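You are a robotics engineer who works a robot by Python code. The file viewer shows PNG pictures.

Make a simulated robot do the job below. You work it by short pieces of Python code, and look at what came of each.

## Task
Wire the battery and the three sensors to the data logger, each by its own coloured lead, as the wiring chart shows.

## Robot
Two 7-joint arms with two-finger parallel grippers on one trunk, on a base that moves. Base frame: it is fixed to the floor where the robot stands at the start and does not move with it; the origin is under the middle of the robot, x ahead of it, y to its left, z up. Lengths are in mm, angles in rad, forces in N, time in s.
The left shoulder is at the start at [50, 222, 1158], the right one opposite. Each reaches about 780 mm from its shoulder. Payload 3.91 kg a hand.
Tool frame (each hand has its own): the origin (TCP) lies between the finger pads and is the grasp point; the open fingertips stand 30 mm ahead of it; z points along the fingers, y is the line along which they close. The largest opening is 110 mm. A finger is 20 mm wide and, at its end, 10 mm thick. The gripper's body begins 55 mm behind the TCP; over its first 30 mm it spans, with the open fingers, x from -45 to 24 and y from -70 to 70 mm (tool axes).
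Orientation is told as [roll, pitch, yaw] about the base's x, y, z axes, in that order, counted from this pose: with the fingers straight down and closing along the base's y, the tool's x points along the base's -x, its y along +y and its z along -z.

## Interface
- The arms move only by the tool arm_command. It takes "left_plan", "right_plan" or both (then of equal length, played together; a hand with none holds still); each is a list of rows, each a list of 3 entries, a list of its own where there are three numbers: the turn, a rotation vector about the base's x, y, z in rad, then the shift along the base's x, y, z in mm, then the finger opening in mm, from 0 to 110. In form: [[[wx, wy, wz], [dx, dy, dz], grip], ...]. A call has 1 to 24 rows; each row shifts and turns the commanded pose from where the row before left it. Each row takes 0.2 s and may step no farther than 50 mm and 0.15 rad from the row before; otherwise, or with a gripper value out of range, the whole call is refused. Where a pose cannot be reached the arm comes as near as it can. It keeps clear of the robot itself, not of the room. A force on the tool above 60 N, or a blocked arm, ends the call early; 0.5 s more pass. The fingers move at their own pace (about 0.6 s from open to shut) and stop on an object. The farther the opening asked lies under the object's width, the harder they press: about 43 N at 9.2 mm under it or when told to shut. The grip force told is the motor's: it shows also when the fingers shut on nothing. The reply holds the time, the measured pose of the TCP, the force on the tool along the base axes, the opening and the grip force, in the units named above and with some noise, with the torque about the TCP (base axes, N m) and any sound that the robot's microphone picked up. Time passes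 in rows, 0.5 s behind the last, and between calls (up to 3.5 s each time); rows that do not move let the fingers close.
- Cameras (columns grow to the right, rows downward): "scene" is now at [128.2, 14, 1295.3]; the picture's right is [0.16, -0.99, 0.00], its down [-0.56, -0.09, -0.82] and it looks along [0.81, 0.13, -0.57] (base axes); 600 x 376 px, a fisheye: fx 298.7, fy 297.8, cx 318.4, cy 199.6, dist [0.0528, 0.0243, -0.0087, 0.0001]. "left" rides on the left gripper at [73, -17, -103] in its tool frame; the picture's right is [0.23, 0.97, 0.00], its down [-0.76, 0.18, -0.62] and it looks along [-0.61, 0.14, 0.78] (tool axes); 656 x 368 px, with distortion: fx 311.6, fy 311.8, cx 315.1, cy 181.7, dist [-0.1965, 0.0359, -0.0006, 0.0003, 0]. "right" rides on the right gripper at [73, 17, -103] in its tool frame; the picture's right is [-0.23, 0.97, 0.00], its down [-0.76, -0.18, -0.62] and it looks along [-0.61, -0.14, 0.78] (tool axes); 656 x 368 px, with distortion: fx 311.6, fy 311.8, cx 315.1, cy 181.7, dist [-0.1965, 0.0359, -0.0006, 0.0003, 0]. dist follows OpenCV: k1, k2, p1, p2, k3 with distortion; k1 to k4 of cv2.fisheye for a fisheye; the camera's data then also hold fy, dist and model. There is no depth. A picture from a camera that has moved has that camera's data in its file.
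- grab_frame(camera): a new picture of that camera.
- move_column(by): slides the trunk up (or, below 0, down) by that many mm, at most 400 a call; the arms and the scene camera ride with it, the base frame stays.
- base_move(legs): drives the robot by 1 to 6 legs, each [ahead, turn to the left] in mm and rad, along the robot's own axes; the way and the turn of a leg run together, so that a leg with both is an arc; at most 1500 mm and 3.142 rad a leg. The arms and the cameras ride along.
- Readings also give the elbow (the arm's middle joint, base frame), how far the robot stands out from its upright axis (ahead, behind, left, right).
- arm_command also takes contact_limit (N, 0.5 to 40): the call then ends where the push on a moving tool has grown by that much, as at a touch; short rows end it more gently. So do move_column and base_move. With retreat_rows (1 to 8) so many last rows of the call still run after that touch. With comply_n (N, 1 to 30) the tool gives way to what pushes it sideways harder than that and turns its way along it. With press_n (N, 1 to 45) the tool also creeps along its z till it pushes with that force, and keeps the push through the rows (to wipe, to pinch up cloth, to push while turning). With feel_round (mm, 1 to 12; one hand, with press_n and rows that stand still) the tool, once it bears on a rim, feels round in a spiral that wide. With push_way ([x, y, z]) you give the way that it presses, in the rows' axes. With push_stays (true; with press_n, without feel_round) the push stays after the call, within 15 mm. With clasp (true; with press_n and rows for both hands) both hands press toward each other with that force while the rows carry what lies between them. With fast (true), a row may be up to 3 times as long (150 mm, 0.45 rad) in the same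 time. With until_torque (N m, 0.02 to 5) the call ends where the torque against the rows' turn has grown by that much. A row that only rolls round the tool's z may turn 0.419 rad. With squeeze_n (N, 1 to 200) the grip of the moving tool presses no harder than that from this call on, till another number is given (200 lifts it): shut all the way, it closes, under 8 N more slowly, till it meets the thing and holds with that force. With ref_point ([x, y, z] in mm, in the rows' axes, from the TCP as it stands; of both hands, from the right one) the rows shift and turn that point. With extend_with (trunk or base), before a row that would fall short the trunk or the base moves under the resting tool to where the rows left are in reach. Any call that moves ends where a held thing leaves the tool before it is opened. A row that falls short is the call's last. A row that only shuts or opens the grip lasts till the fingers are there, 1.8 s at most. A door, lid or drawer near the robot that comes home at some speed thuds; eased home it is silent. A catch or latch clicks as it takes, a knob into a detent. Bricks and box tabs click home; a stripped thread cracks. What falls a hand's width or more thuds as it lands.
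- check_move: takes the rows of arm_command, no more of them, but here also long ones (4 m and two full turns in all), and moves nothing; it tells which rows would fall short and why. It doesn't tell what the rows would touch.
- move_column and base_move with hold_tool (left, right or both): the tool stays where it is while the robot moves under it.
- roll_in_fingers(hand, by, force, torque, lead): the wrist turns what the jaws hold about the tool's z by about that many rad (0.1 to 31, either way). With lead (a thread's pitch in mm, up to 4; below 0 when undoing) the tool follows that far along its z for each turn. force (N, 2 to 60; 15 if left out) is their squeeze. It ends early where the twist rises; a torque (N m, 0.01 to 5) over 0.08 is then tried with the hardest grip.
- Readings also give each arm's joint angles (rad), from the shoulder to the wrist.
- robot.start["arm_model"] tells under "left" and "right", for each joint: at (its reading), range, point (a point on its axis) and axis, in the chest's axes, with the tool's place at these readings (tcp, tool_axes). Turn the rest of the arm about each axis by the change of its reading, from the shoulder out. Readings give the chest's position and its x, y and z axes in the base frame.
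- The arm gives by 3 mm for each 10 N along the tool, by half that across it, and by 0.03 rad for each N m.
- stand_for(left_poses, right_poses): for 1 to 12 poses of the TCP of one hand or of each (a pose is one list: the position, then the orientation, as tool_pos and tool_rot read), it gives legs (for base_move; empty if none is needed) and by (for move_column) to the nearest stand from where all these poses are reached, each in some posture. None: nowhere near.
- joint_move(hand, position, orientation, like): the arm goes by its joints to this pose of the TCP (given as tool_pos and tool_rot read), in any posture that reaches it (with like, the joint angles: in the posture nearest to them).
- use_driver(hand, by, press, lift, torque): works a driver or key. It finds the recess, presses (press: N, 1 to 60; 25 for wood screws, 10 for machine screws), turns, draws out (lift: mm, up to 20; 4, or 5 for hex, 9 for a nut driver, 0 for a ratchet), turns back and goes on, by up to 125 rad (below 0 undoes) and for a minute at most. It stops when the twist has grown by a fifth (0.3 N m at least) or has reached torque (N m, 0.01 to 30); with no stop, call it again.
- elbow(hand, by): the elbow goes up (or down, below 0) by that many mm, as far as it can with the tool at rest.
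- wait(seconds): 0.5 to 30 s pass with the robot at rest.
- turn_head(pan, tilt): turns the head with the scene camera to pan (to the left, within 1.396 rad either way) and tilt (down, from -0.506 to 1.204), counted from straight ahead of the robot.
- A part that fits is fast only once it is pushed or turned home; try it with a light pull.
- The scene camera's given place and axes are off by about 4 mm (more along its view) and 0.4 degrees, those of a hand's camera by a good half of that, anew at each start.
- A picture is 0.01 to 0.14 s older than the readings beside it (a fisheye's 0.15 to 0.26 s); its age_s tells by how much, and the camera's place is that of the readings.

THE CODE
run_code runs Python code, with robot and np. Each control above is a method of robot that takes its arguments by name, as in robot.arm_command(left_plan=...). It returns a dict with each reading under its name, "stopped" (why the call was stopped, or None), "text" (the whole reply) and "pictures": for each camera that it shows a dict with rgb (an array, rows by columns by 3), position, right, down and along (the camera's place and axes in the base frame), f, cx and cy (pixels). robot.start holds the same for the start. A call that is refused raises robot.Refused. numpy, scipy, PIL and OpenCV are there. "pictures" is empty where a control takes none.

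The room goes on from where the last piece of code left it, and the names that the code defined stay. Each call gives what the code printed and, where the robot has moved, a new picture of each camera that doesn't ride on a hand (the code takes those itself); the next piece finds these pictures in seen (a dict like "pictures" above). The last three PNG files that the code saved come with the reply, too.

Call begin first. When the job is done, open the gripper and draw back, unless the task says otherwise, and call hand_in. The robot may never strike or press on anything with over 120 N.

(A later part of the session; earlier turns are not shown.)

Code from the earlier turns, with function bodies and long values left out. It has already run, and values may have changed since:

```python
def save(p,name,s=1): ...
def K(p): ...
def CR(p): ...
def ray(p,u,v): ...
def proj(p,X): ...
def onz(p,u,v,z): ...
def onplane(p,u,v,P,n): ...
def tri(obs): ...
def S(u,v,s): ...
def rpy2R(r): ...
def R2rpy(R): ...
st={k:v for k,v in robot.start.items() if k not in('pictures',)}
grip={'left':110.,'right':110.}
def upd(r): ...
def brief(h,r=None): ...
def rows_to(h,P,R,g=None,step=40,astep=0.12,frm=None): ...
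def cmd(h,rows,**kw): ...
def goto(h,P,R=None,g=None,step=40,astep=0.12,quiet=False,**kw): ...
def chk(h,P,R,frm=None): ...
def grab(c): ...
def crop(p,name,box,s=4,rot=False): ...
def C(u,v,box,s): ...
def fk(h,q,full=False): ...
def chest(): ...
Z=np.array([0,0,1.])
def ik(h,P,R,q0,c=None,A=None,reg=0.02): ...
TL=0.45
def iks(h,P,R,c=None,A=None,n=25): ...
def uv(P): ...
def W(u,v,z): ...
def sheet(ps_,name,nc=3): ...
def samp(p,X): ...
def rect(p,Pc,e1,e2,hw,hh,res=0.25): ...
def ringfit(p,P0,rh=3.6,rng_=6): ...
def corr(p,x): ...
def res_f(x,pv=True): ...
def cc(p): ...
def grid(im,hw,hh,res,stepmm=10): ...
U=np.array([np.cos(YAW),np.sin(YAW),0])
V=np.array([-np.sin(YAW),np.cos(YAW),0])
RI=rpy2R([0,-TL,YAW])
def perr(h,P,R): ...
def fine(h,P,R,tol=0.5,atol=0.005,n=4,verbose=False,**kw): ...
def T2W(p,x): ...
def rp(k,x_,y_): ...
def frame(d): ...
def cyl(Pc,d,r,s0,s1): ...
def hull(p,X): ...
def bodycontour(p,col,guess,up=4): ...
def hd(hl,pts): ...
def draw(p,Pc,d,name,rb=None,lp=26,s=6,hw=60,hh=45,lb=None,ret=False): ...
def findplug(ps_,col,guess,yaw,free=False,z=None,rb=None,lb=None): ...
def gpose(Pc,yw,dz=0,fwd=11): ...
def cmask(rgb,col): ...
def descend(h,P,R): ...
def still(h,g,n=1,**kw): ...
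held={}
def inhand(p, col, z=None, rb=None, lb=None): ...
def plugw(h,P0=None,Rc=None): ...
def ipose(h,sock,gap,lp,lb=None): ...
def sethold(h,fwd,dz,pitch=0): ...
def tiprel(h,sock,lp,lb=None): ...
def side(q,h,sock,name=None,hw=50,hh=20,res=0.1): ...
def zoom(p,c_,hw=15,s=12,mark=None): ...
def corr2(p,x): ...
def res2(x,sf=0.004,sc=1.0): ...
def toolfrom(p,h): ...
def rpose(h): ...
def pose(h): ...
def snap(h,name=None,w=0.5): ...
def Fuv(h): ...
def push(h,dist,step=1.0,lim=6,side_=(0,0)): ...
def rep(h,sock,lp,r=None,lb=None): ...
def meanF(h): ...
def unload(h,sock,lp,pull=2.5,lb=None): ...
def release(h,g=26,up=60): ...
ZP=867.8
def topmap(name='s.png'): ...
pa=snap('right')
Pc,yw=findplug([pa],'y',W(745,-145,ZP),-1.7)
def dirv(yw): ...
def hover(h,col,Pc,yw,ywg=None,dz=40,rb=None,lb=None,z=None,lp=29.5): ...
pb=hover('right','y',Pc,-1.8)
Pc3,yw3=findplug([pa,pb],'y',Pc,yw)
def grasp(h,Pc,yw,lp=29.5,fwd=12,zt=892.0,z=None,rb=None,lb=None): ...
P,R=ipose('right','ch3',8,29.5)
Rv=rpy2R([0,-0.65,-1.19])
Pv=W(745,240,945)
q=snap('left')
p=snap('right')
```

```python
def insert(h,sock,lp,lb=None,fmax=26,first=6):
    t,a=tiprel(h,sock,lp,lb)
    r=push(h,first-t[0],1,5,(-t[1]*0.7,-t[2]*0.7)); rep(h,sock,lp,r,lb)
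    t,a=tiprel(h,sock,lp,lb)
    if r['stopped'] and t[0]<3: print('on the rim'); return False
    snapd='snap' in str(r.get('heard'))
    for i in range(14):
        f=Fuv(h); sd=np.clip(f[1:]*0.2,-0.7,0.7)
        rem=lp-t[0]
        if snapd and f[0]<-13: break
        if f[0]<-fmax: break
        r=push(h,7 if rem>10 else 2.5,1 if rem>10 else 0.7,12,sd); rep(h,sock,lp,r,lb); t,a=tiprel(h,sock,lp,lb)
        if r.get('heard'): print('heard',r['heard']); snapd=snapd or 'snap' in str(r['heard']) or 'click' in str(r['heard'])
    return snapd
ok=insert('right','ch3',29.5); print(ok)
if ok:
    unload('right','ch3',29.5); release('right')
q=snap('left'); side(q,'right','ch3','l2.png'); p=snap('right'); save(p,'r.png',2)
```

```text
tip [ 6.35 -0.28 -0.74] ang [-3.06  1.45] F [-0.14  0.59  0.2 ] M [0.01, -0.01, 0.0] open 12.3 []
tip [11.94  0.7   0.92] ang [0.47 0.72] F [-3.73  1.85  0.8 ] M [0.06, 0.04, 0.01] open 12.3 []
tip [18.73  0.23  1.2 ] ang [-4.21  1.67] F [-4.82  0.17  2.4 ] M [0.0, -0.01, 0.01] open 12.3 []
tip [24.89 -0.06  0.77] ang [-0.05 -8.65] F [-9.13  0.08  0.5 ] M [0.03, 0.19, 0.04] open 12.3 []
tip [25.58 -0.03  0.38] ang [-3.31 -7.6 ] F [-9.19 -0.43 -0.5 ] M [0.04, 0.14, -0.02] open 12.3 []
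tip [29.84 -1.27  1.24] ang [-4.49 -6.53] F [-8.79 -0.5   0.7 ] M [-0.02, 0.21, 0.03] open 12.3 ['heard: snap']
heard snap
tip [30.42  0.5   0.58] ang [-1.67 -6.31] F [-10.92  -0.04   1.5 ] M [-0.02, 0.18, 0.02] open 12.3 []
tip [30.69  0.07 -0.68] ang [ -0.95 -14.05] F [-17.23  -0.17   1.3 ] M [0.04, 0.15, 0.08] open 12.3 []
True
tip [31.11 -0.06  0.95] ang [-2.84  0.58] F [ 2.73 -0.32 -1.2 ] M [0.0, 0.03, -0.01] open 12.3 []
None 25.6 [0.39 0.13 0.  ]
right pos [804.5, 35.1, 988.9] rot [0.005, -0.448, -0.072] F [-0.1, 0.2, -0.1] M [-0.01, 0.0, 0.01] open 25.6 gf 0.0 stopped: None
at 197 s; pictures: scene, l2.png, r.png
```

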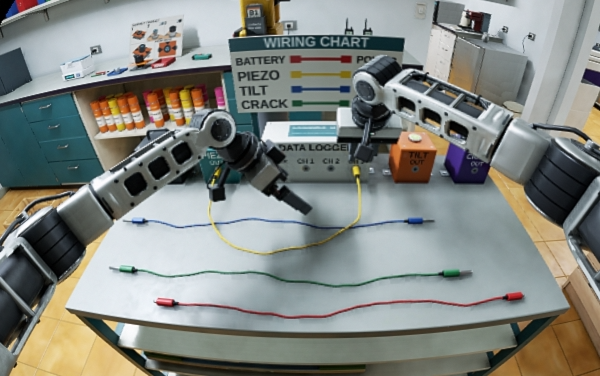

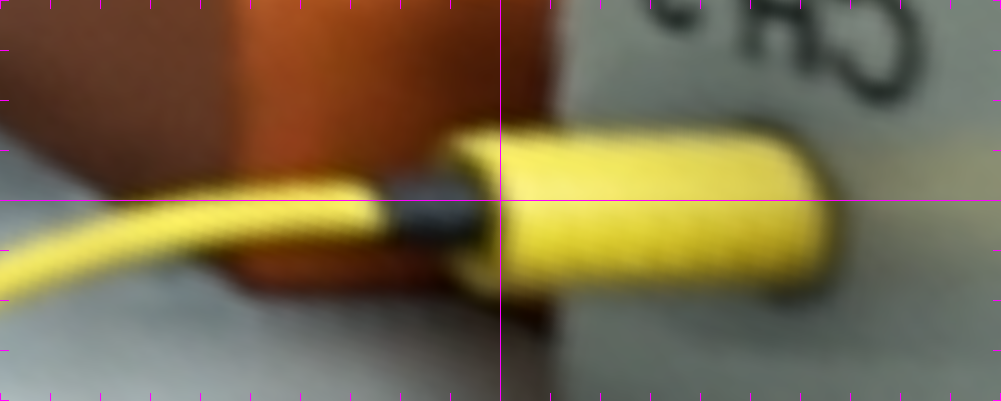

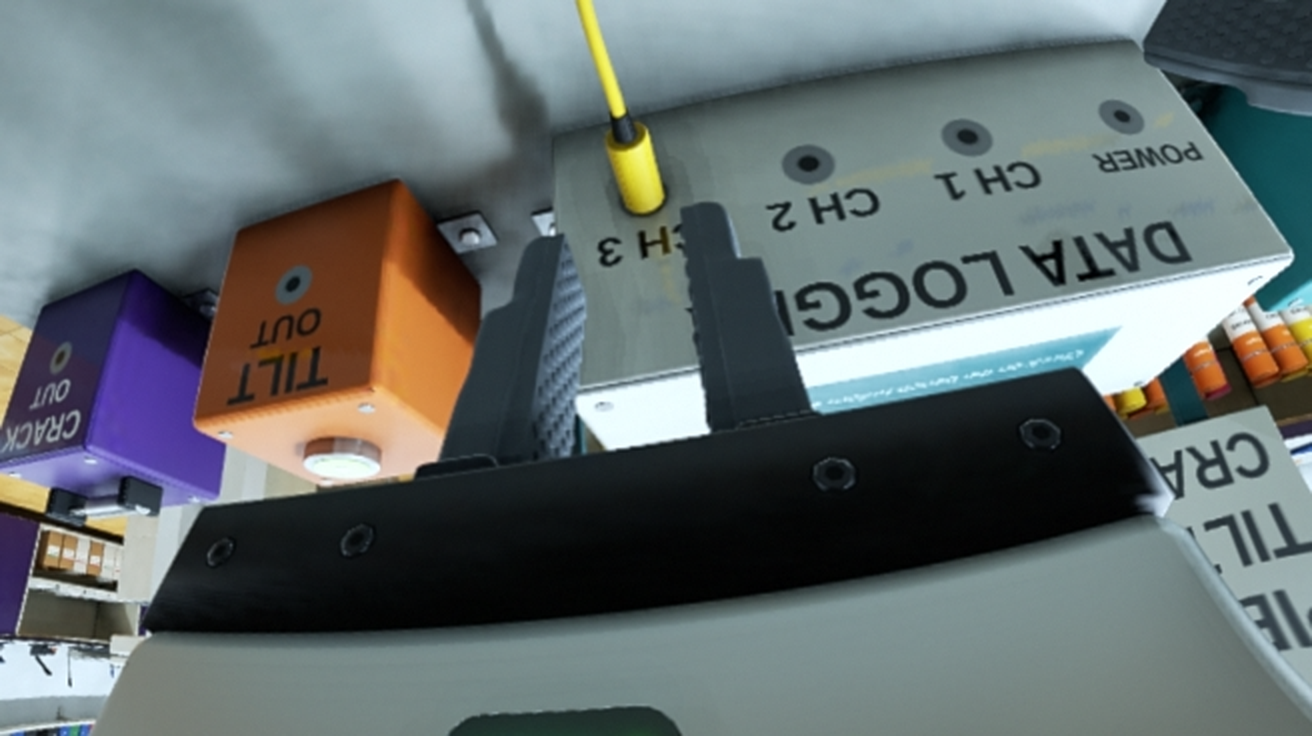

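```python
goto('left',W(700,380,1020),rpy2R([0,-0.6,-0.7]),g=36,quiet=True)
goto('left',W(700,585,965),RI)
goto('right',W(730,20,1000),RI,g=36,quiet=True)
goto('right',W(700,-25,965),RI)
pa=snap('right'); PcR,ywR=findplug([pa],'b',W(720,-22,ZP),-1.64)
la=snap('left'); PcL,ywL=findplug([la],'b',W(718,585,ZP),1.5)
sheet([draw(la,PcL,dirv(ywL),None,lp=29.5,ret=True),draw(pa,PcR,dirv(ywR),None,lp=29.5,ret=True)],'g.png',2)
s_=topmap()
```

```text
left pos [738.6, 537.7, 963.2] rot [-0.007, -0.454, -0.065] F [0.1, -0.2, 0.2] M [-0.03, 0.02, 0.02] open 35.6 gf 0.2 stopped: None
right pos [697.2, -70.7, 964.7] rot [0.006, -0.445, -0.07] F [0.1, 0.2, -0.7] M [-0.01, -0.02, -0.01] open 35.9 gf 0.0 stopped: None
plug [719.58 -23.07 867.8 ] yaw -1.636 r,L 6.9 30 rms 0.74
plug [717.78 586.83 867.8 ] yaw 1.513 r,L 6.9 30 rms 0.5
at 203 s; pictures: scene, g.png, s.png
```

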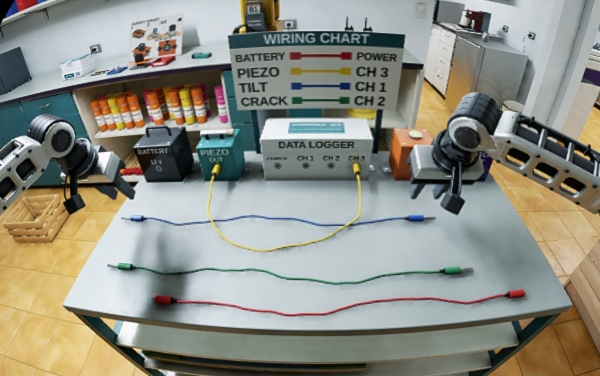

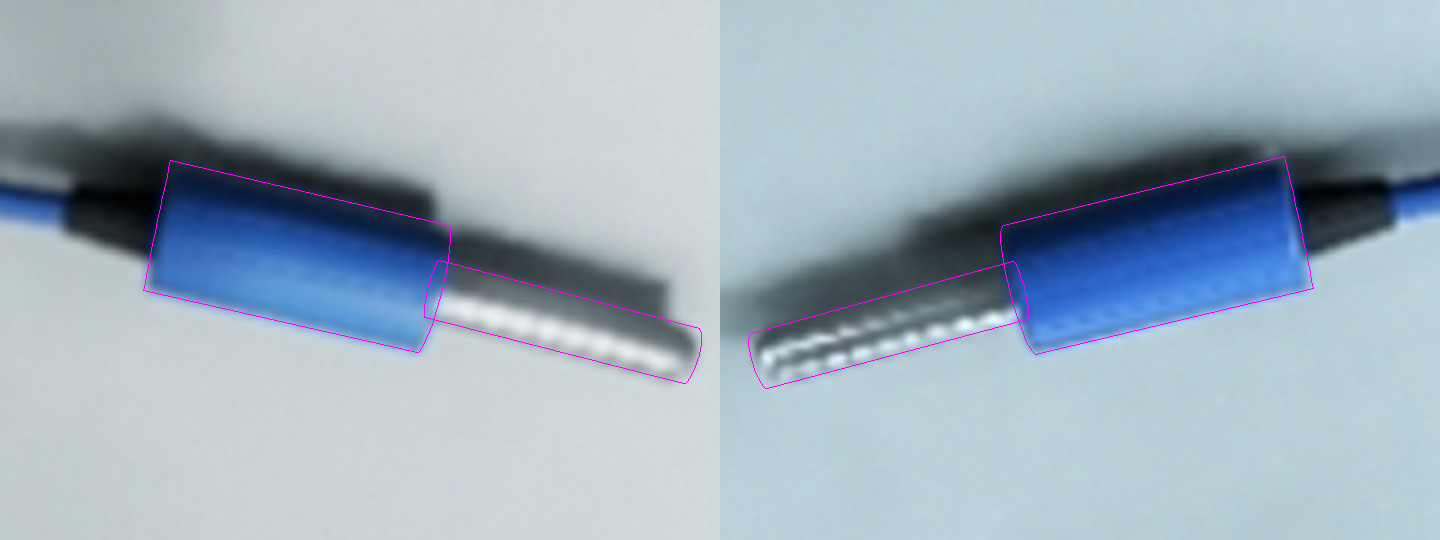

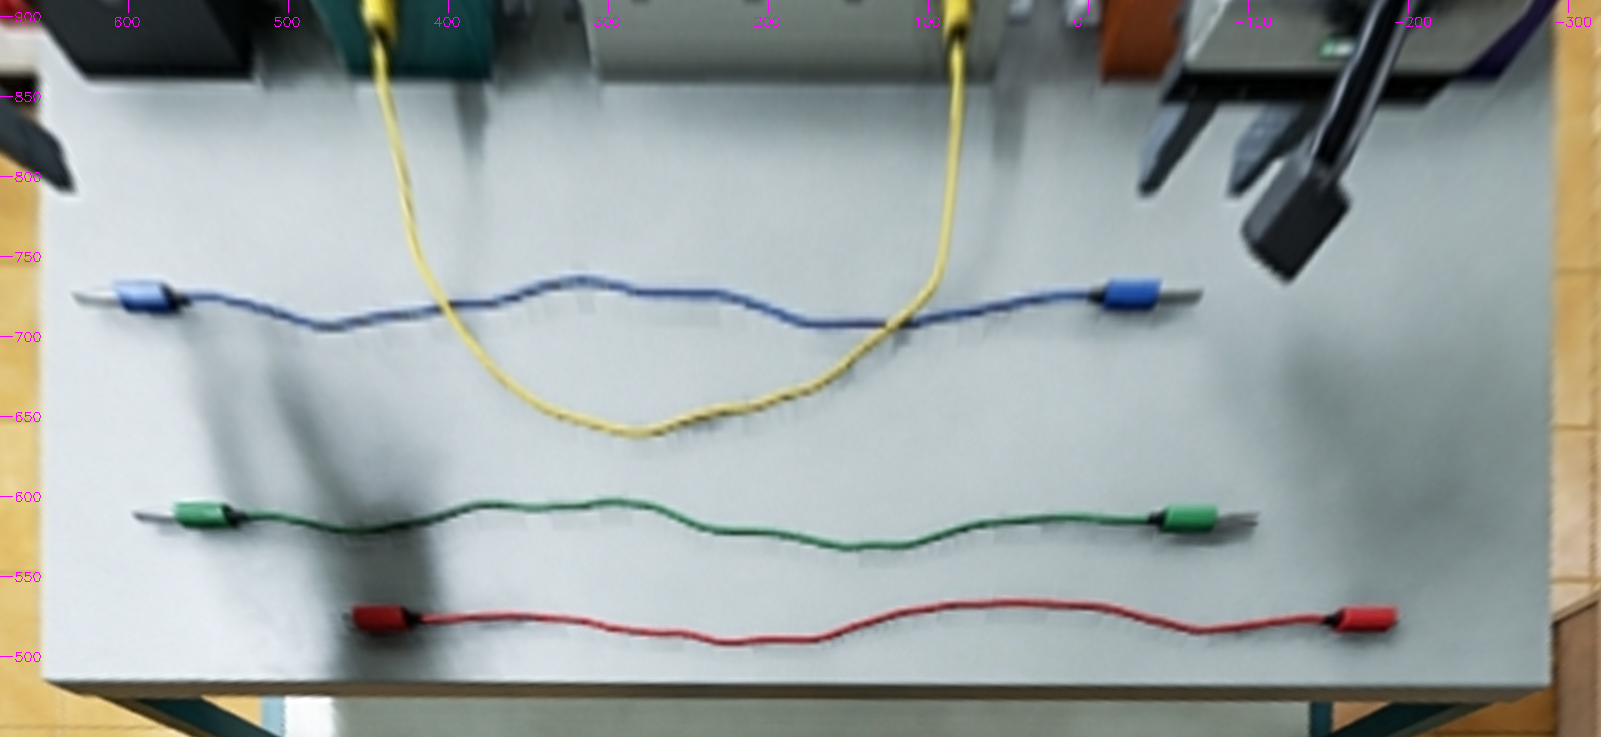

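```python
def grasp(h,Pc,yw,lp=29.5,fwd=12,zt=892.0,z=None,rb=None,lb=None,lift=0):
    z=z or ZP
    P,R=gpose(Pc,yw,0,fwd); P[2]=zt
    goto(h,P+8*Z,R,step=12,quiet=True)
    r=goto(h,P,R,step=2,contact_limit=3,quiet=True)
    d,w=perr(h,P,R); print('err',uv(d),w*1000,'F',Fuv(h))
    if not r['stopped'] and (np.linalg.norm(d[:2])>1.5 or d[2]<-1.0):
        r=cmd(h,[[[0,0,0],(d*0.4).tolist(),grip[h]]]*2,contact_limit=3); d,w=perr(h,P,R); print('err',uv(d),w*1000,'F',Fuv(h))
    cmd(h,[[[0,0,0],[0,0,0],g] for g in(28,22,18,15,12,8,0,0,0) if g<grip[h]]); brief(h)
    p1=snap(h); P0,Rc=p1['tcp'],p1['R']
    d=np.cross(Rc[:,1],Z); d/=np.linalg.norm(d); up_=np.cross(d,Rc[:,1])
    cen=P0+d*((Pc-P0)@d)+up_*((z-P0[2])/up_[2]); held[h]=(Rc.T@(cen-P0),Rc.T@d)
    print('fwd',(Pc-P0)@d,'dz',z-P0[2])
    return draw(p1,*plugw(h,p1['tcp'],p1['R']),None,lp=lp,s=8,ret=True,rb=rb,lb=lb)
pb=hover('right','b',PcR,ywR); PcR,ywR=findplug([pa,pb],'b',PcR,ywR)
lb_=hover('left','b',PcL,ywL); PcL,ywL=findplug([la,lb_],'b',PcL,ywL)
sheet([draw(lb_,PcL,dirv(ywL),None,lp=29.5,ret=True),draw(pb,PcR,dirv(ywR),None,lp=29.5,ret=True)],'h.png',2)
i2=grasp('right',PcR,ywR); i1=grasp('left',PcL,ywL); sheet([i1,i2],'g.png',2)
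```

```text
every row is in reach
right pos [717.3, -60.0, 932.0] rot [0.004, -0.452, -1.642] F [-0.6, 0.1, 0.1] M [0.02, -0.03, 0.0] open 35.9 gf 0.0 stopped: None
[1.381, 0.286, -1.417, 1.045, 1.019, -1.862, 2.264]
plug [721.38 -23.4  867.8 ] yaw -1.628 r,L 6.9 30 rms 1.97
every row is in reach
left pos [755.8, 523.8, 933.3] rot [0.002, -0.453, 1.513] F [0.4, 0.4, 0.2] M [-0.03, 0.02, -0.01] open 35.6 gf 0.1 stopped: None
[1.208, 0.665, -1.066, 1.105, 0.759, -1.826, 1.854]
plug [719.22 586.96 867.8 ] yaw 1.502 r,L 6.9 30 rms 2.15
err [ 0.48  0.78 -0.75] [-6.63 -4.75  1.59] F [-0.1  -0.01  0.2 ]
right pos [717.8, -60.1, 891.5] rot [-0.005, -0.444, -1.627] F [-0.6, 0.2, -1.0] M [-0.01, -0.01, -0.02] open 12.2 gf 38.3 stopped: None
fwd 11.33648214604121 dz -24.73723566630531
err [1.56 0.47 1.03] [-3.35 -3.95  5.47] F [ 0.03 -0.5   0.5 ]
err [ 0.06 -0.12  0.45] [-3.23 -3.73  4.72] F [-0.41  0.07  1.2 ]
left pos [757.0, 524.1, 891.6] rot [0.005, -0.452, 1.495] F [0.1, 0.4, 0.3] M [-0.02, -0.05, -0.02] open 12.4 gf 37.8 stopped: None
fwd 11.952664449896277 dz -23.677167793618196
at 223 s; pictures: scene, h.png, g.png
```

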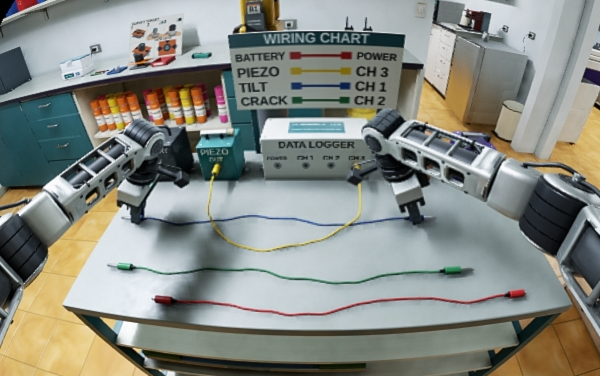

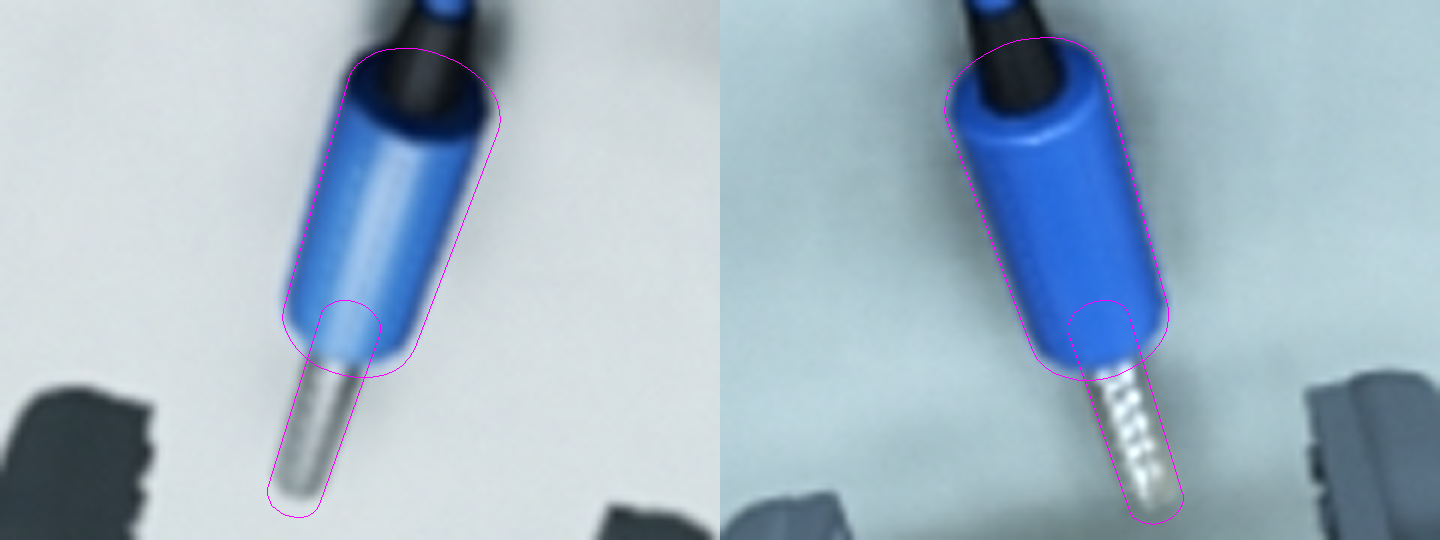

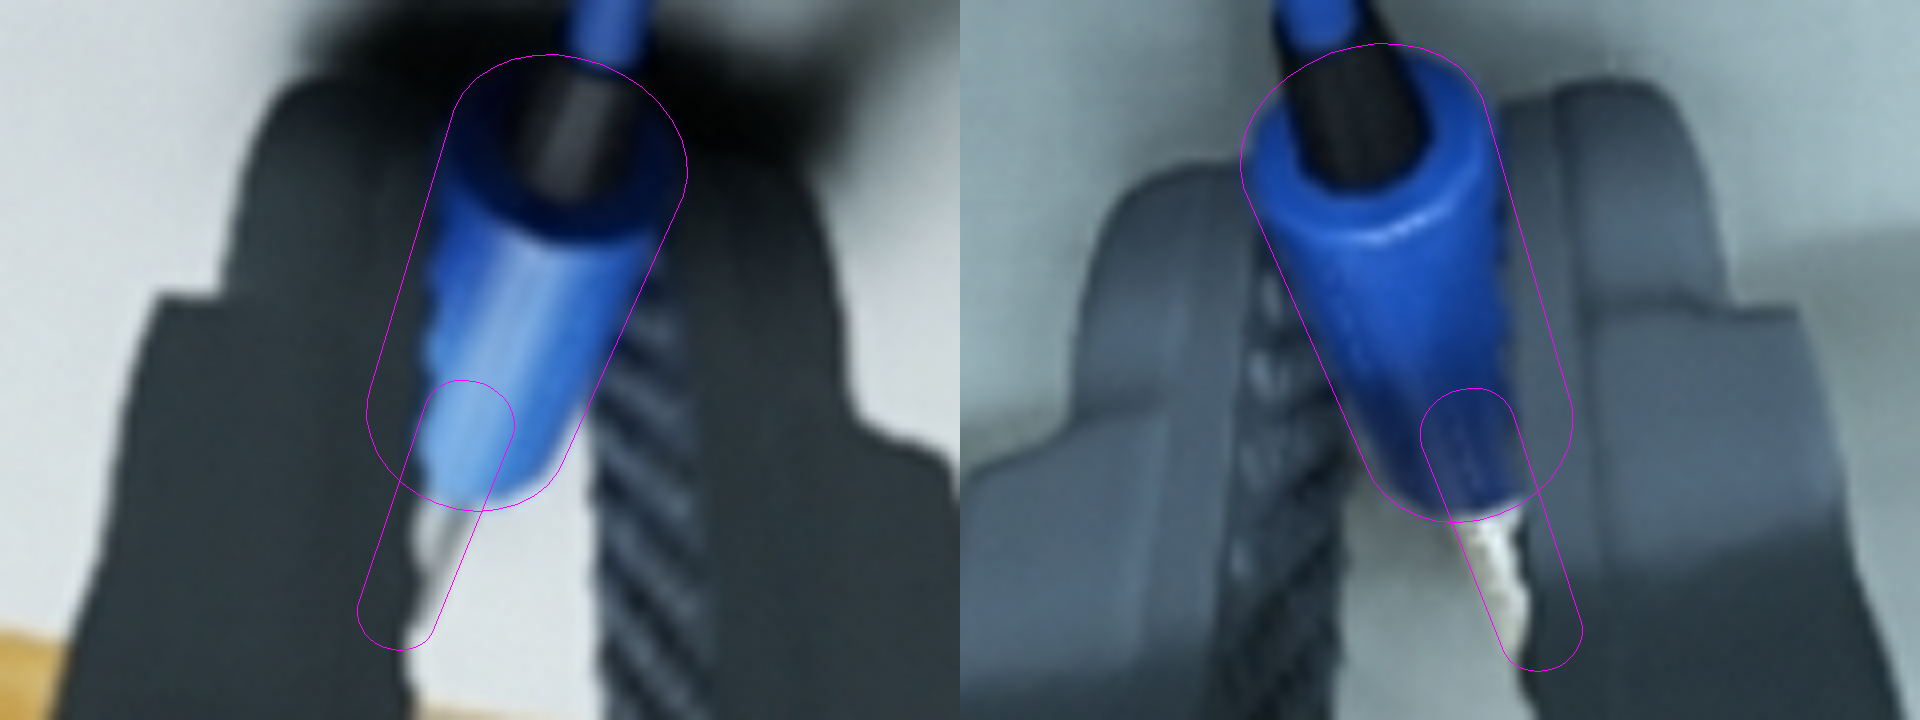

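```python
def both(dl,dr,wl=(0,0,0),wr=(0,0,0),step=15,astep=0.08,**kw):
    dl,dr,wl,wr=map(lambda a:np.array(a,float),(dl,dr,wl,wr))
    n=int(np.ceil(max(np.linalg.norm(dl)/step,np.linalg.norm(dr)/step,np.linalg.norm(wl)/astep,np.linalg.norm(wr)/astep,1)))
    L=[[(wl/n).tolist(),(dl/n).tolist(),grip['left']]]*n; Rr=[[(wr/n).tolist(),(dr/n).tolist(),grip['right']]]*n
    for i in range(0,n,24):
        r=upd(robot.arm_command(left_plan=L[i:i+24],right_plan=Rr[i:i+24],**kw))
        if r['stopped']: print('STOP',r['stopped']); break
    brief('left'); brief('right'); print(r.get('heard')); return r
both(Z*15-V*1,Z*15+V*1,step=5)
both(Z*25-U*60,Z*25-U*60,step=10)
both(Z*25-U*75,Z*25-U*75,step=10)
s_=grab('scene'); crop(s_,'s.png',(80,120,540,340),4)
```

```text
left pos [755.9, 523.0, 908.3] rot [0.007, -0.452, 1.496] F [-0.2, -0.1, -0.3] M [0.0, 0.02, 0.0] open 12.3 gf 41.7 stopped: None
right pos [718.6, -59.8, 906.4] rot [-0.007, -0.444, -1.627] F [0.2, -0.3, -1.3] M [0.01, -0.01, -0.01] open 12.1 gf 42.6 stopped: None
None
left pos [696.4, 526.4, 931.9] rot [0.007, -0.45, 1.497] F [-0.5, 0.6, 0.1] M [-0.02, 0.02, 0.0] open 12.3 gf 42.2 stopped: None
right pos [659.2, -56.5, 932.3] rot [-0.007, -0.444, -1.627] F [-0.6, 0.1, -0.5] M [0.02, 0.0, -0.02] open 12.1 gf 41.9 stopped: None
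None
left pos [622.1, 531.3, 956.9] rot [0.007, -0.45, 1.497] F [0.1, 0.3, -0.8] M [0.05, 0.0, 0.01] open 12.3 gf 41.2 stopped: None
right pos [582.9, -51.4, 956.0] rot [-0.006, -0.442, -1.625] F [-0.2, 0.3, -0.8] M [-0.03, 0.02, 0.0] open 12.1 gf 42.4 stopped: None
None
at 228 s; pictures: scene, s.png
```

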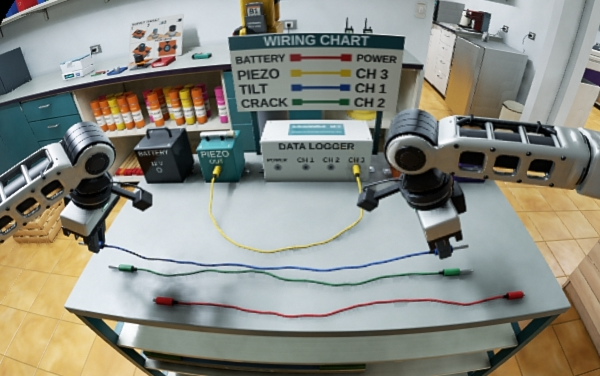

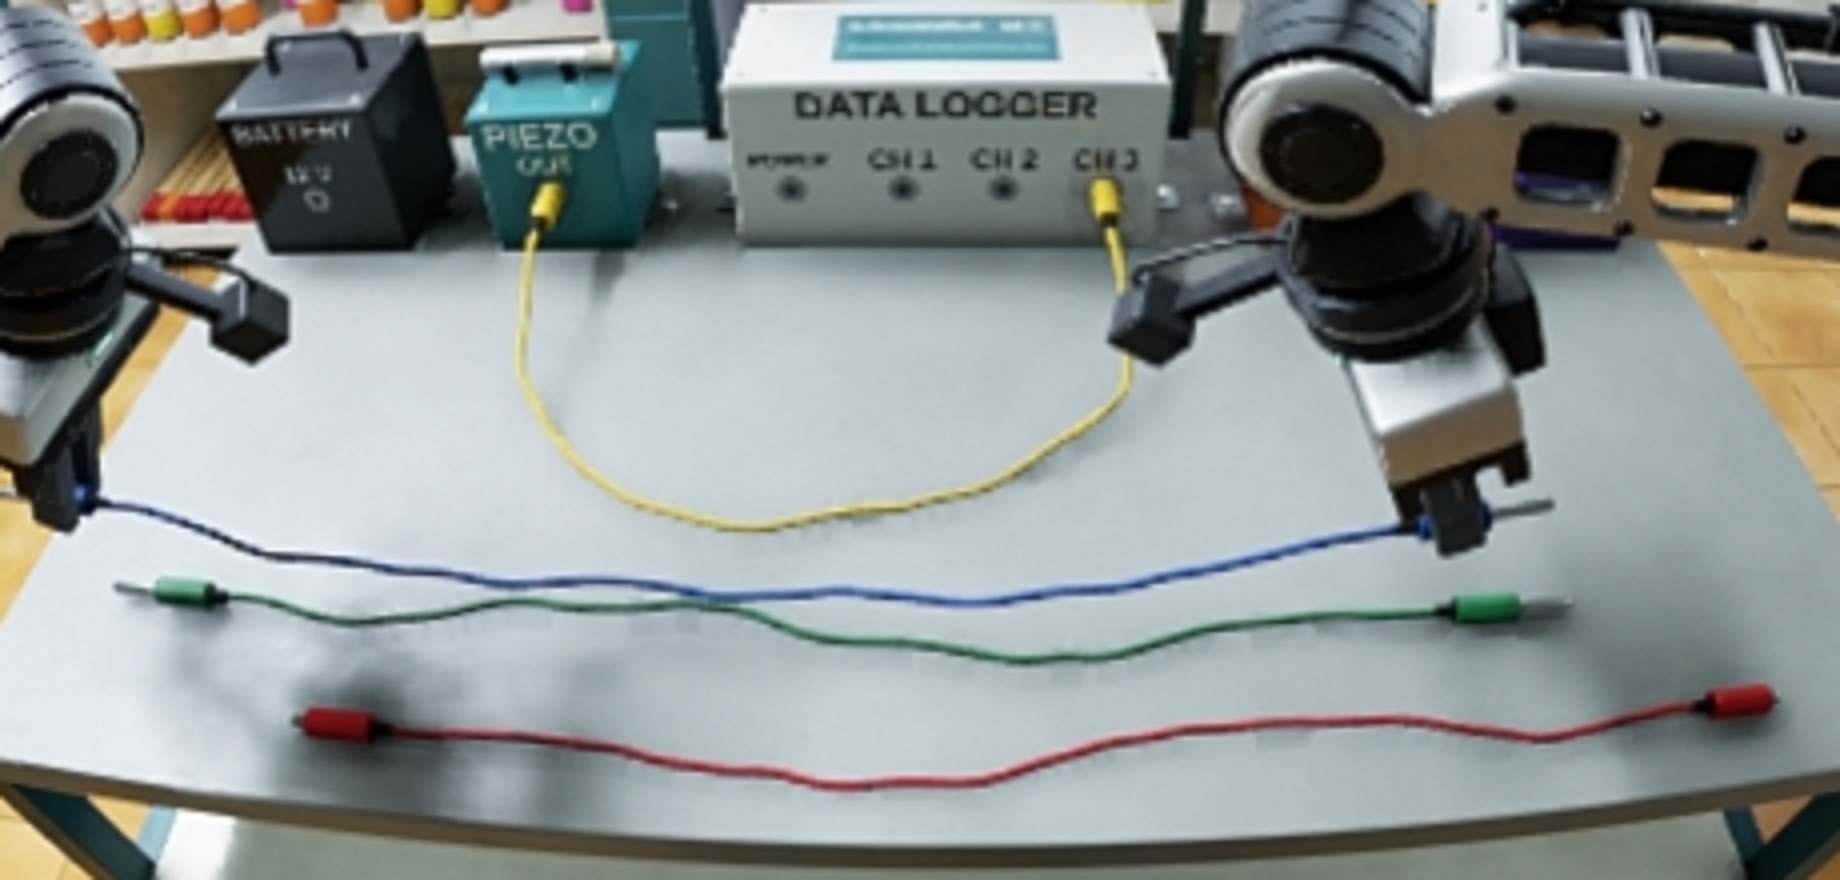

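```python
both(Z*50+U*20-V*5,Z*50+U*20,step=15)
both(U*110-V*10,U*110,step=20)
PL,RL_=ipose('left','ch1',25,29.5); PR,RR_=ipose('right','tilt',25,29.5)
dl,wl=perr('left',PL+30*Z,RL_); dr,wr=perr('right',PR+30*Z,RR_)
print(uv(dl),wl,uv(dr),wr)
both(dl*0.5,dr*0.5,wl*0.5,wr*0.5,step=20,astep=0.1)
s_=grab('scene'); crop(s_,'s.png',(80,100,540,340),4)
```

```text
left pos [640.7, 524.9, 1006.9] rot [0.009, -0.451, 1.493] F [-0.1, 0.8, -0.2] M [0.01, 0.02, 0.01] open 12.3 gf 42.0 stopped: None
right pos [603.7, -52.2, 1006.4] rot [-0.006, -0.443, -1.626] F [-0.3, 0.2, -0.3] M [0.0, -0.01, 0.0] open 12.1 gf 42.7 stopped: None
None
left pos [749.0, 506.7, 1006.2] rot [0.009, -0.451, 1.493] F [0.0, -0.4, -0.5] M [-0.01, -0.04, 0.01] open 12.3 gf 41.9 stopped: None
right pos [713.3, -60.3, 1007.4] rot [-0.008, -0.444, -1.626] F [-0.9, 0.8, 0.2] M [0.0, -0.01, -0.01] open 12.1 gf 42.2 stopped: None
None
[  63.9  -349.53  -48.97] [-0.   -0.   -1.57] [ 62.15 -39.64 -48.88] [ 0.01 -0.    1.56]
left pos [769.9, 330.4, 981.2] rot [0.002, -0.447, 0.715] F [0.4, 0.2, 0.3] M [-0.03, 0.02, 0.01] open 12.2 gf 40.5 stopped: None
right pos [743.2, -80.3, 981.7] rot [-0.006, -0.443, -0.838] F [1.3, 0.1, -0.1] M [0.04, 0.0, -0.05] open 12.1 gf 42.7 stopped: None
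None
at 234 s; pictures: scene, s.png
```

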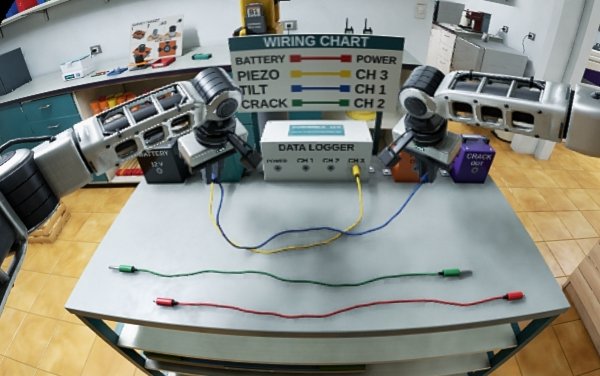

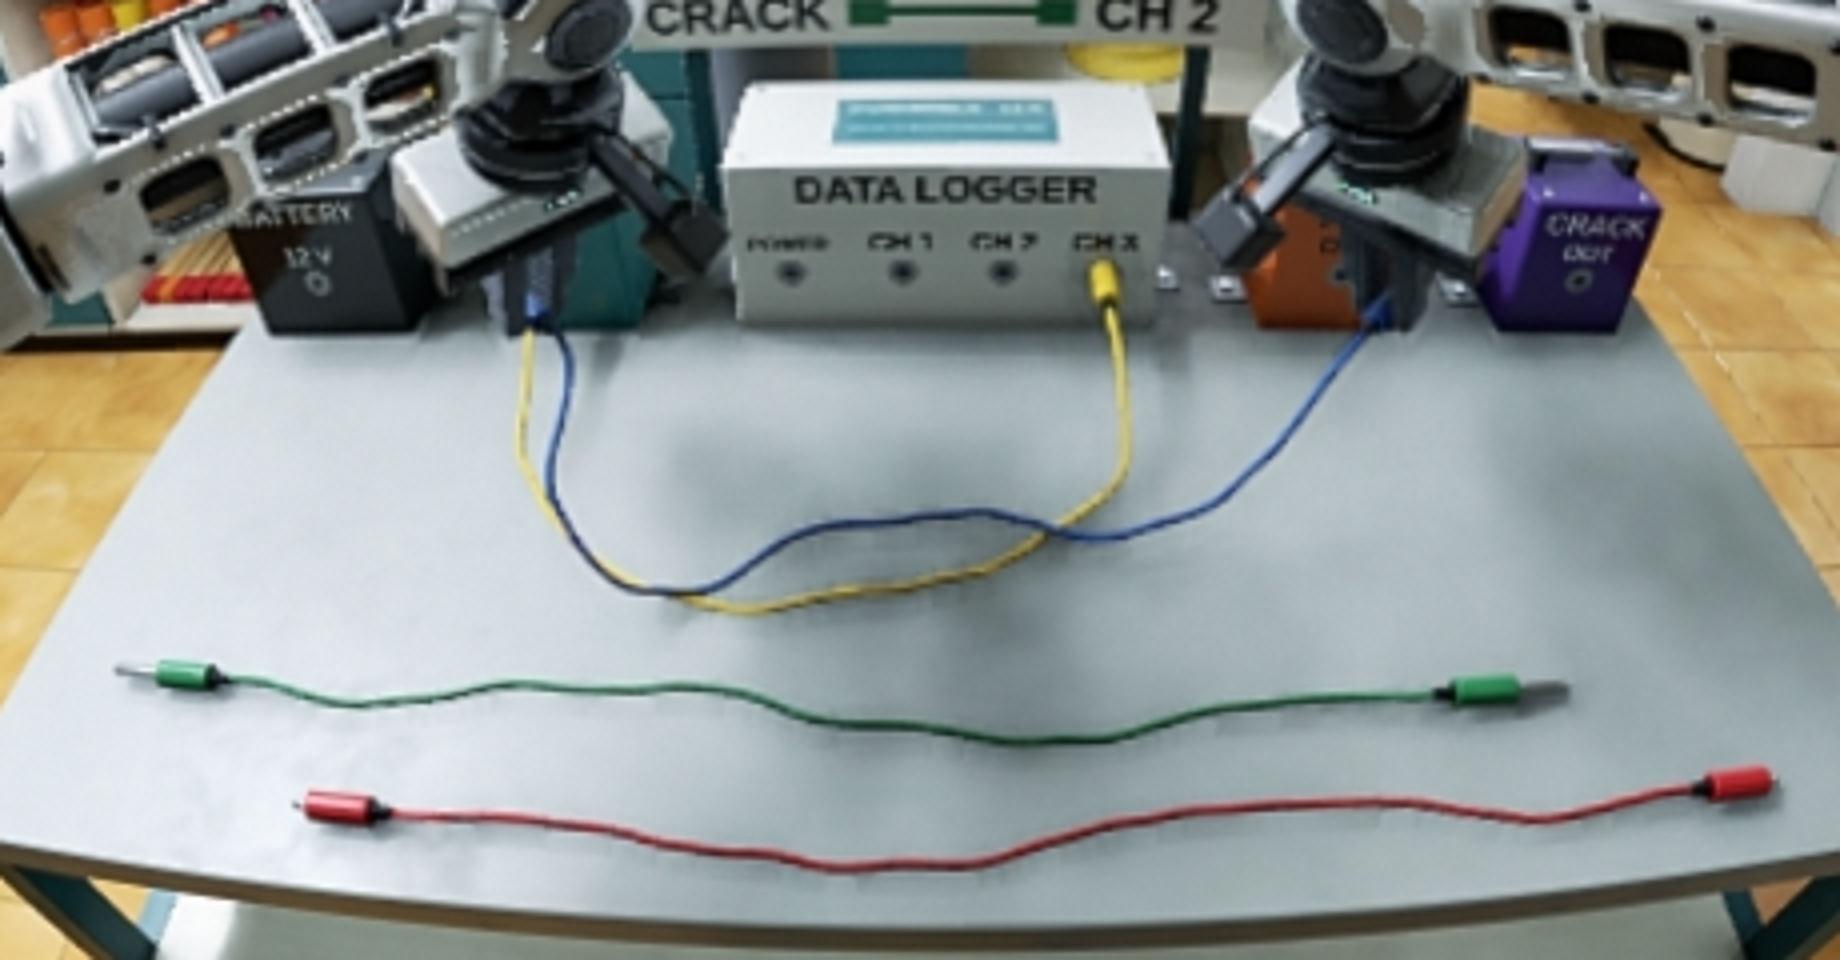

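```python
dl,wl=perr('left',PL+30*Z,RL_); dr,wr=perr('right',PR+30*Z,RR_)
both(dl,dr,wl,wr,step=20,astep=0.1)
dl,wl=perr('left',PL,RL_); dr,wr=perr('right',PR,RR_)
both(dl,dr,wl,wr,step=10,astep=0.1)
def lineup(h,sock,lp,lb=None,gap=7):
    P,R=ipose(h,sock,gap,lp,lb); goto(h,P,R,step=6,quiet=True); fine(h,P,R,tol=0.9,atol=0.012,n=2); rep(h,sock,lp,lb=lb)
lineup('right','tilt',29.5); lineup('left','ch1',29.5)
p=snap('right'); q=snap('left')
sheet([draw(q,*plugw('left'),None,lp=29.5,s=8,ret=True),draw(p,*plugw('right'),None,lp=29.5,s=8,ret=True)],'g.png',2)
sheet([q,p],'h.png',2)
```

```text
left pos [788.0, 154.2, 961.2] rot [0.001, -0.456, -0.069] F [-0.5, -0.1, 0.2] M [0.01, 0.0, -0.02] open 12.2 gf 41.3 stopped: None
right pos [772.5, -102.8, 959.1] rot [0.005, -0.448, -0.068] F [-0.1, 0.3, -0.3] M [0.01, -0.01, 0.0] open 12.1 gf 42.0 stopped: None
None
left pos [789.1, 156.4, 927.3] rot [0.002, -0.444, -0.068] F [0.8, 0.5, -0.9] M [-0.01, -0.04, 0.01] open 12.1 gf 41.3 stopped: None
right pos [772.9, -105.4, 930.7] rot [-0.006, -0.44, -0.068] F [0.2, -0.6, 0.1] M [0.01, 0.02, 0.01] open 12.1 gf 42.6 stopped: None
None
tip [-7.43  0.77 -2.86] ang [-0.13 -5.5 ] F [ 0.82  1.16 -0.8 ] M [0.02, 0.0, 0.03] open 12.1 []
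tip [-7.92  0.57 -1.63] ang [2.62 2.14] F [-0.21  0.09 -0.1 ] M [-0.02, -0.02, 0.0] open 12.1 []
at 242 s; pictures: scene, g.png, h.png
```

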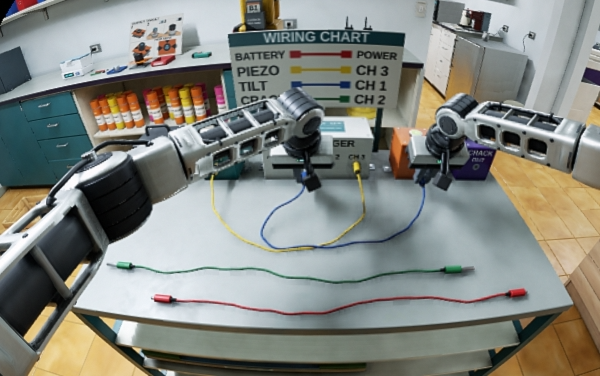

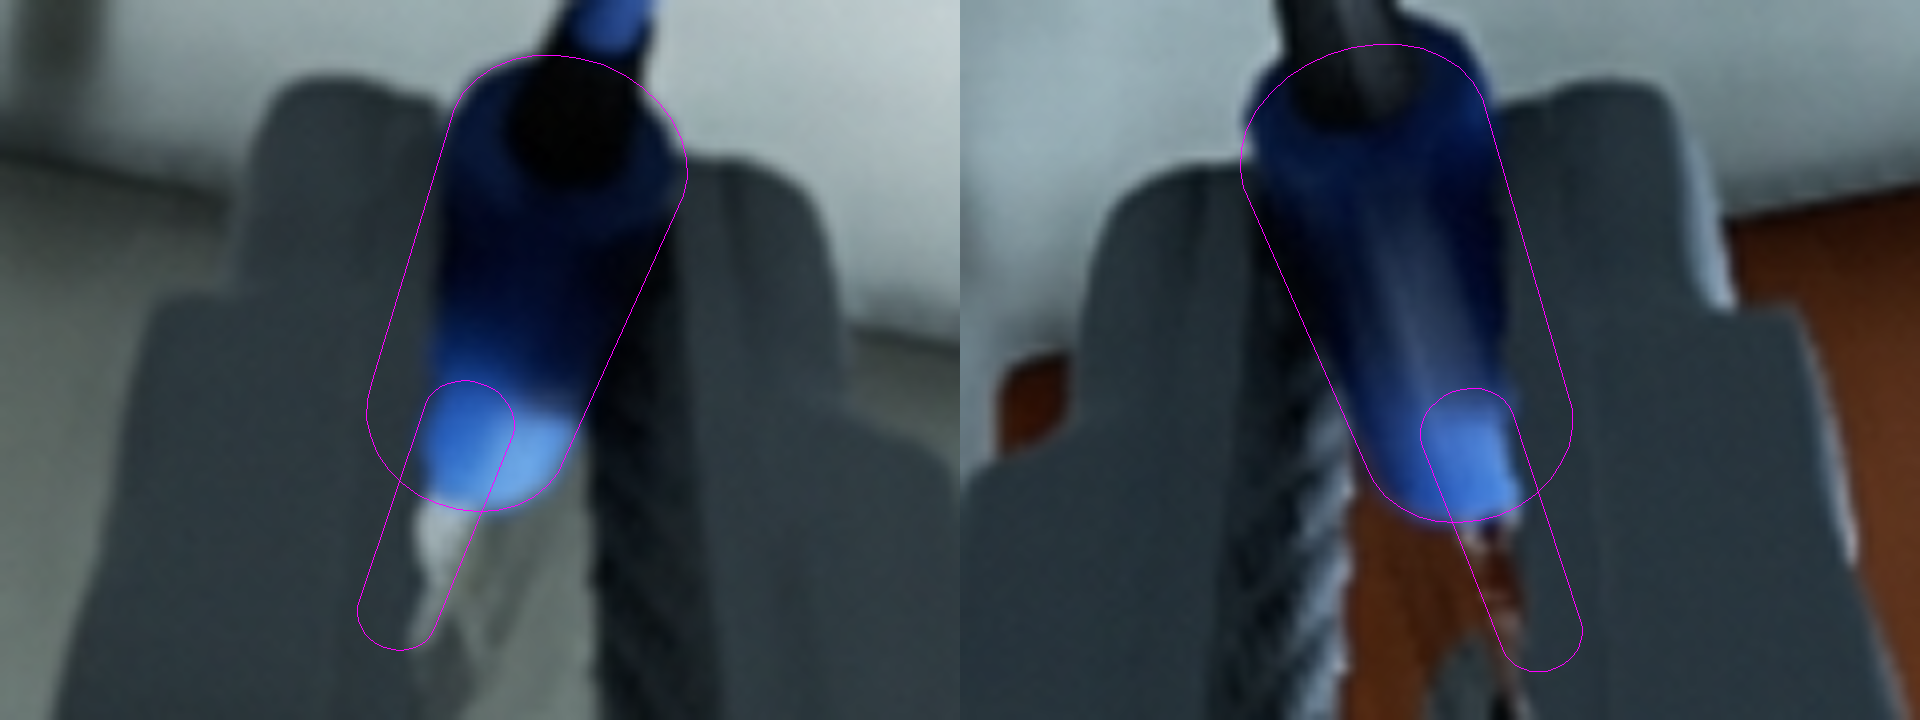

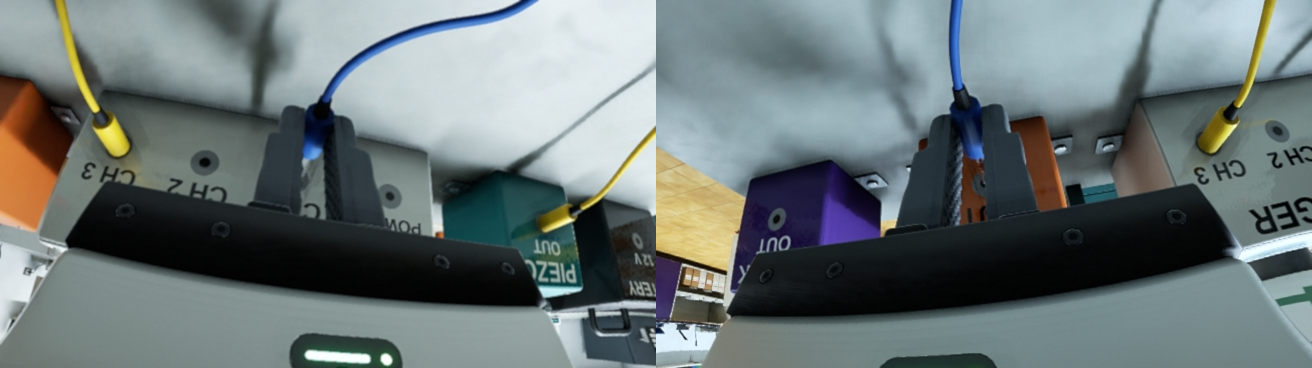

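```python
ok=insert('left','ch1',29.5); print(ok)
if ok:
    unload('left','ch1',29.5); release('left')
q=snap('left'); p=snap('right'); sheet([q,p],'h.png',2)
draw(p,*plugw('right'),'g.png',lp=29.5,s=8)
```

```text
tip [ 6.21 -0.26  1.33] ang [-2.84 -4.63] F [-1.2  -1.58 -2.6 ] M [-0.05, 0.17, -0.14] open 12.1 []
tip [11.85 -0.24 -0.09] ang [-0.16 -5.1 ] F [-3.72 -1.36 -2.6 ] M [-0.06, 0.22, -0.12] open 12.1 []
tip [16.85  0.44 -0.41] ang [-1.61 -8.44] F [-7.37 -2.11  0.1 ] M [-0.04, 0.29, -0.1] open 12.1 []
tip [22.61 -1.37 -1.3 ] ang [  1.15 -12.59] F [-10.82  -1.54   0.3 ] M [0.02, 0.36, -0.07] open 12.1 []
tip [24.06 -0.02 -1.42] ang [  2.03 -12.12] F [-10.7   -0.33  -0.3 ] M [0.03, 0.34, -0.06] open 12.1 []
tip [28.06 -0.38 -0.3 ] ang [  2.65 -11.21] F [-10.87  -0.84   0.5 ] M [0.02, 0.33, -0.04] open 12.1 ['heard: snap']
heard snap
tip [30.01  0.07  0.96] ang [  4.99 -16.05] F [-17.11   1.04   1.8 ] M [0.05, 0.42, 0.0] open 12.1 []
True
tip [29.11  0.64 -0.32] ang [3.58 2.92] F [ 5.04 -0.36  2.6 ] M [-0.05, 0.07, -0.06] open 12.1 []
None 25.4 [ 0.35 -0.78 -0.2 ]
left pos [813.5, 152.7, 987.5] rot [0.001, -0.453, -0.068] F [0.7, 0.5, -0.6] M [0.0, -0.01, 0.03] open 25.4 gf 0.0 stopped: None
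at 265 s; pictures: scene, h.png, g.png
```

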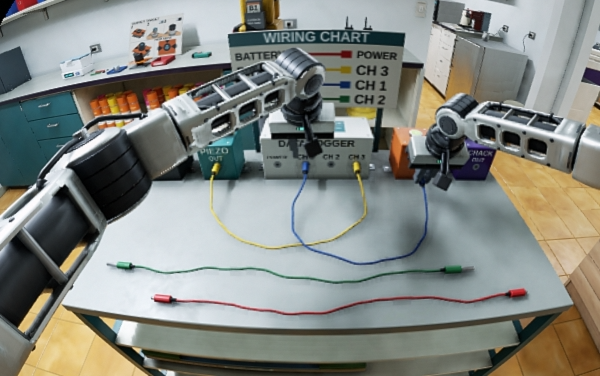

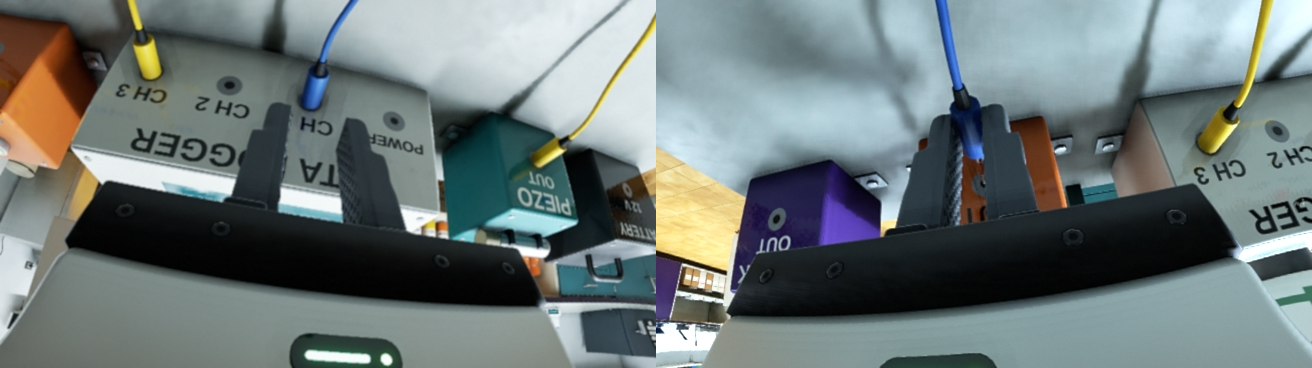

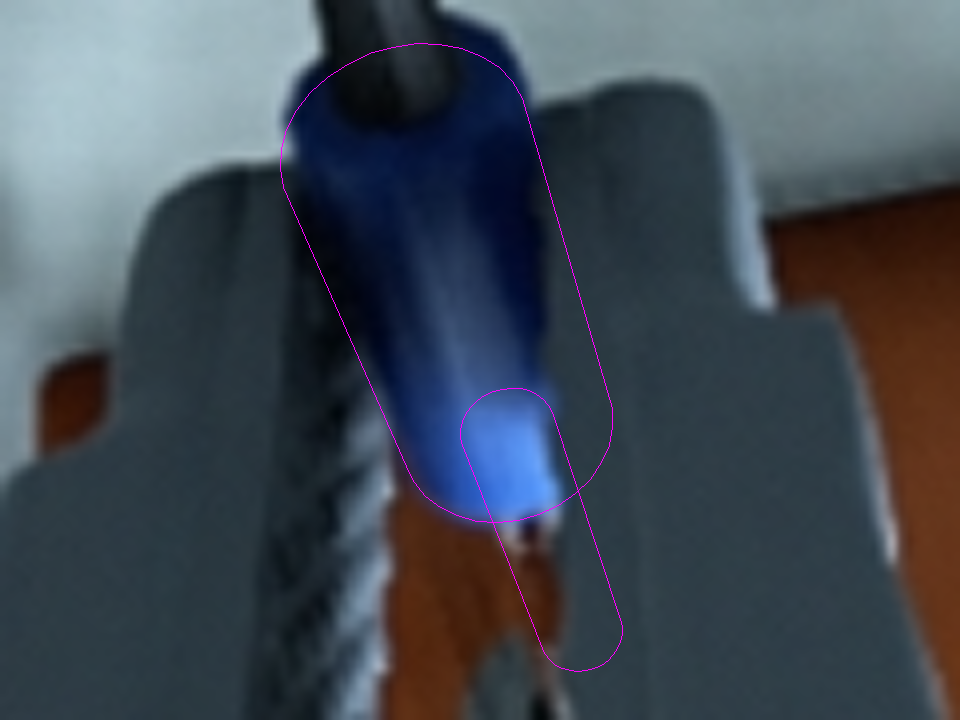

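```python
Rv=rpy2R([0,-0.62,-1.19]); Pv=W(745,100,958)
print(chk('left',Pv,Rv))
goto('left',W(750,190,1000),rpy2R([0,-0.55,-0.6]),g=110,quiet=True); goto('left',Pv,Rv)
q=snap('left'); save(q,'l.png',2); side(q,'right','tilt','l2.png',hw=60); rep('right','tilt',29.5)
draw(q,*plugw('right'),'g.png',lp=29.5,s=8)
```

```text
every row is in reach
left pos [749.6, 50.5, 955.5] rot [0.003, -0.615, -1.189] F [-0.2, -0.1, -0.1] M [-0.04, 0.0, 0.04] open 110.3 gf 0.2 stopped: None
tip [-7.49  1.02 -2.87] ang [ 0.15 -4.96] F [-0.21  0.09 -0.3 ] M [-0.01, 0.01, 0.0] open 12.1 []
at 269 s; pictures: scene, l.png, l2.png, g.png
```

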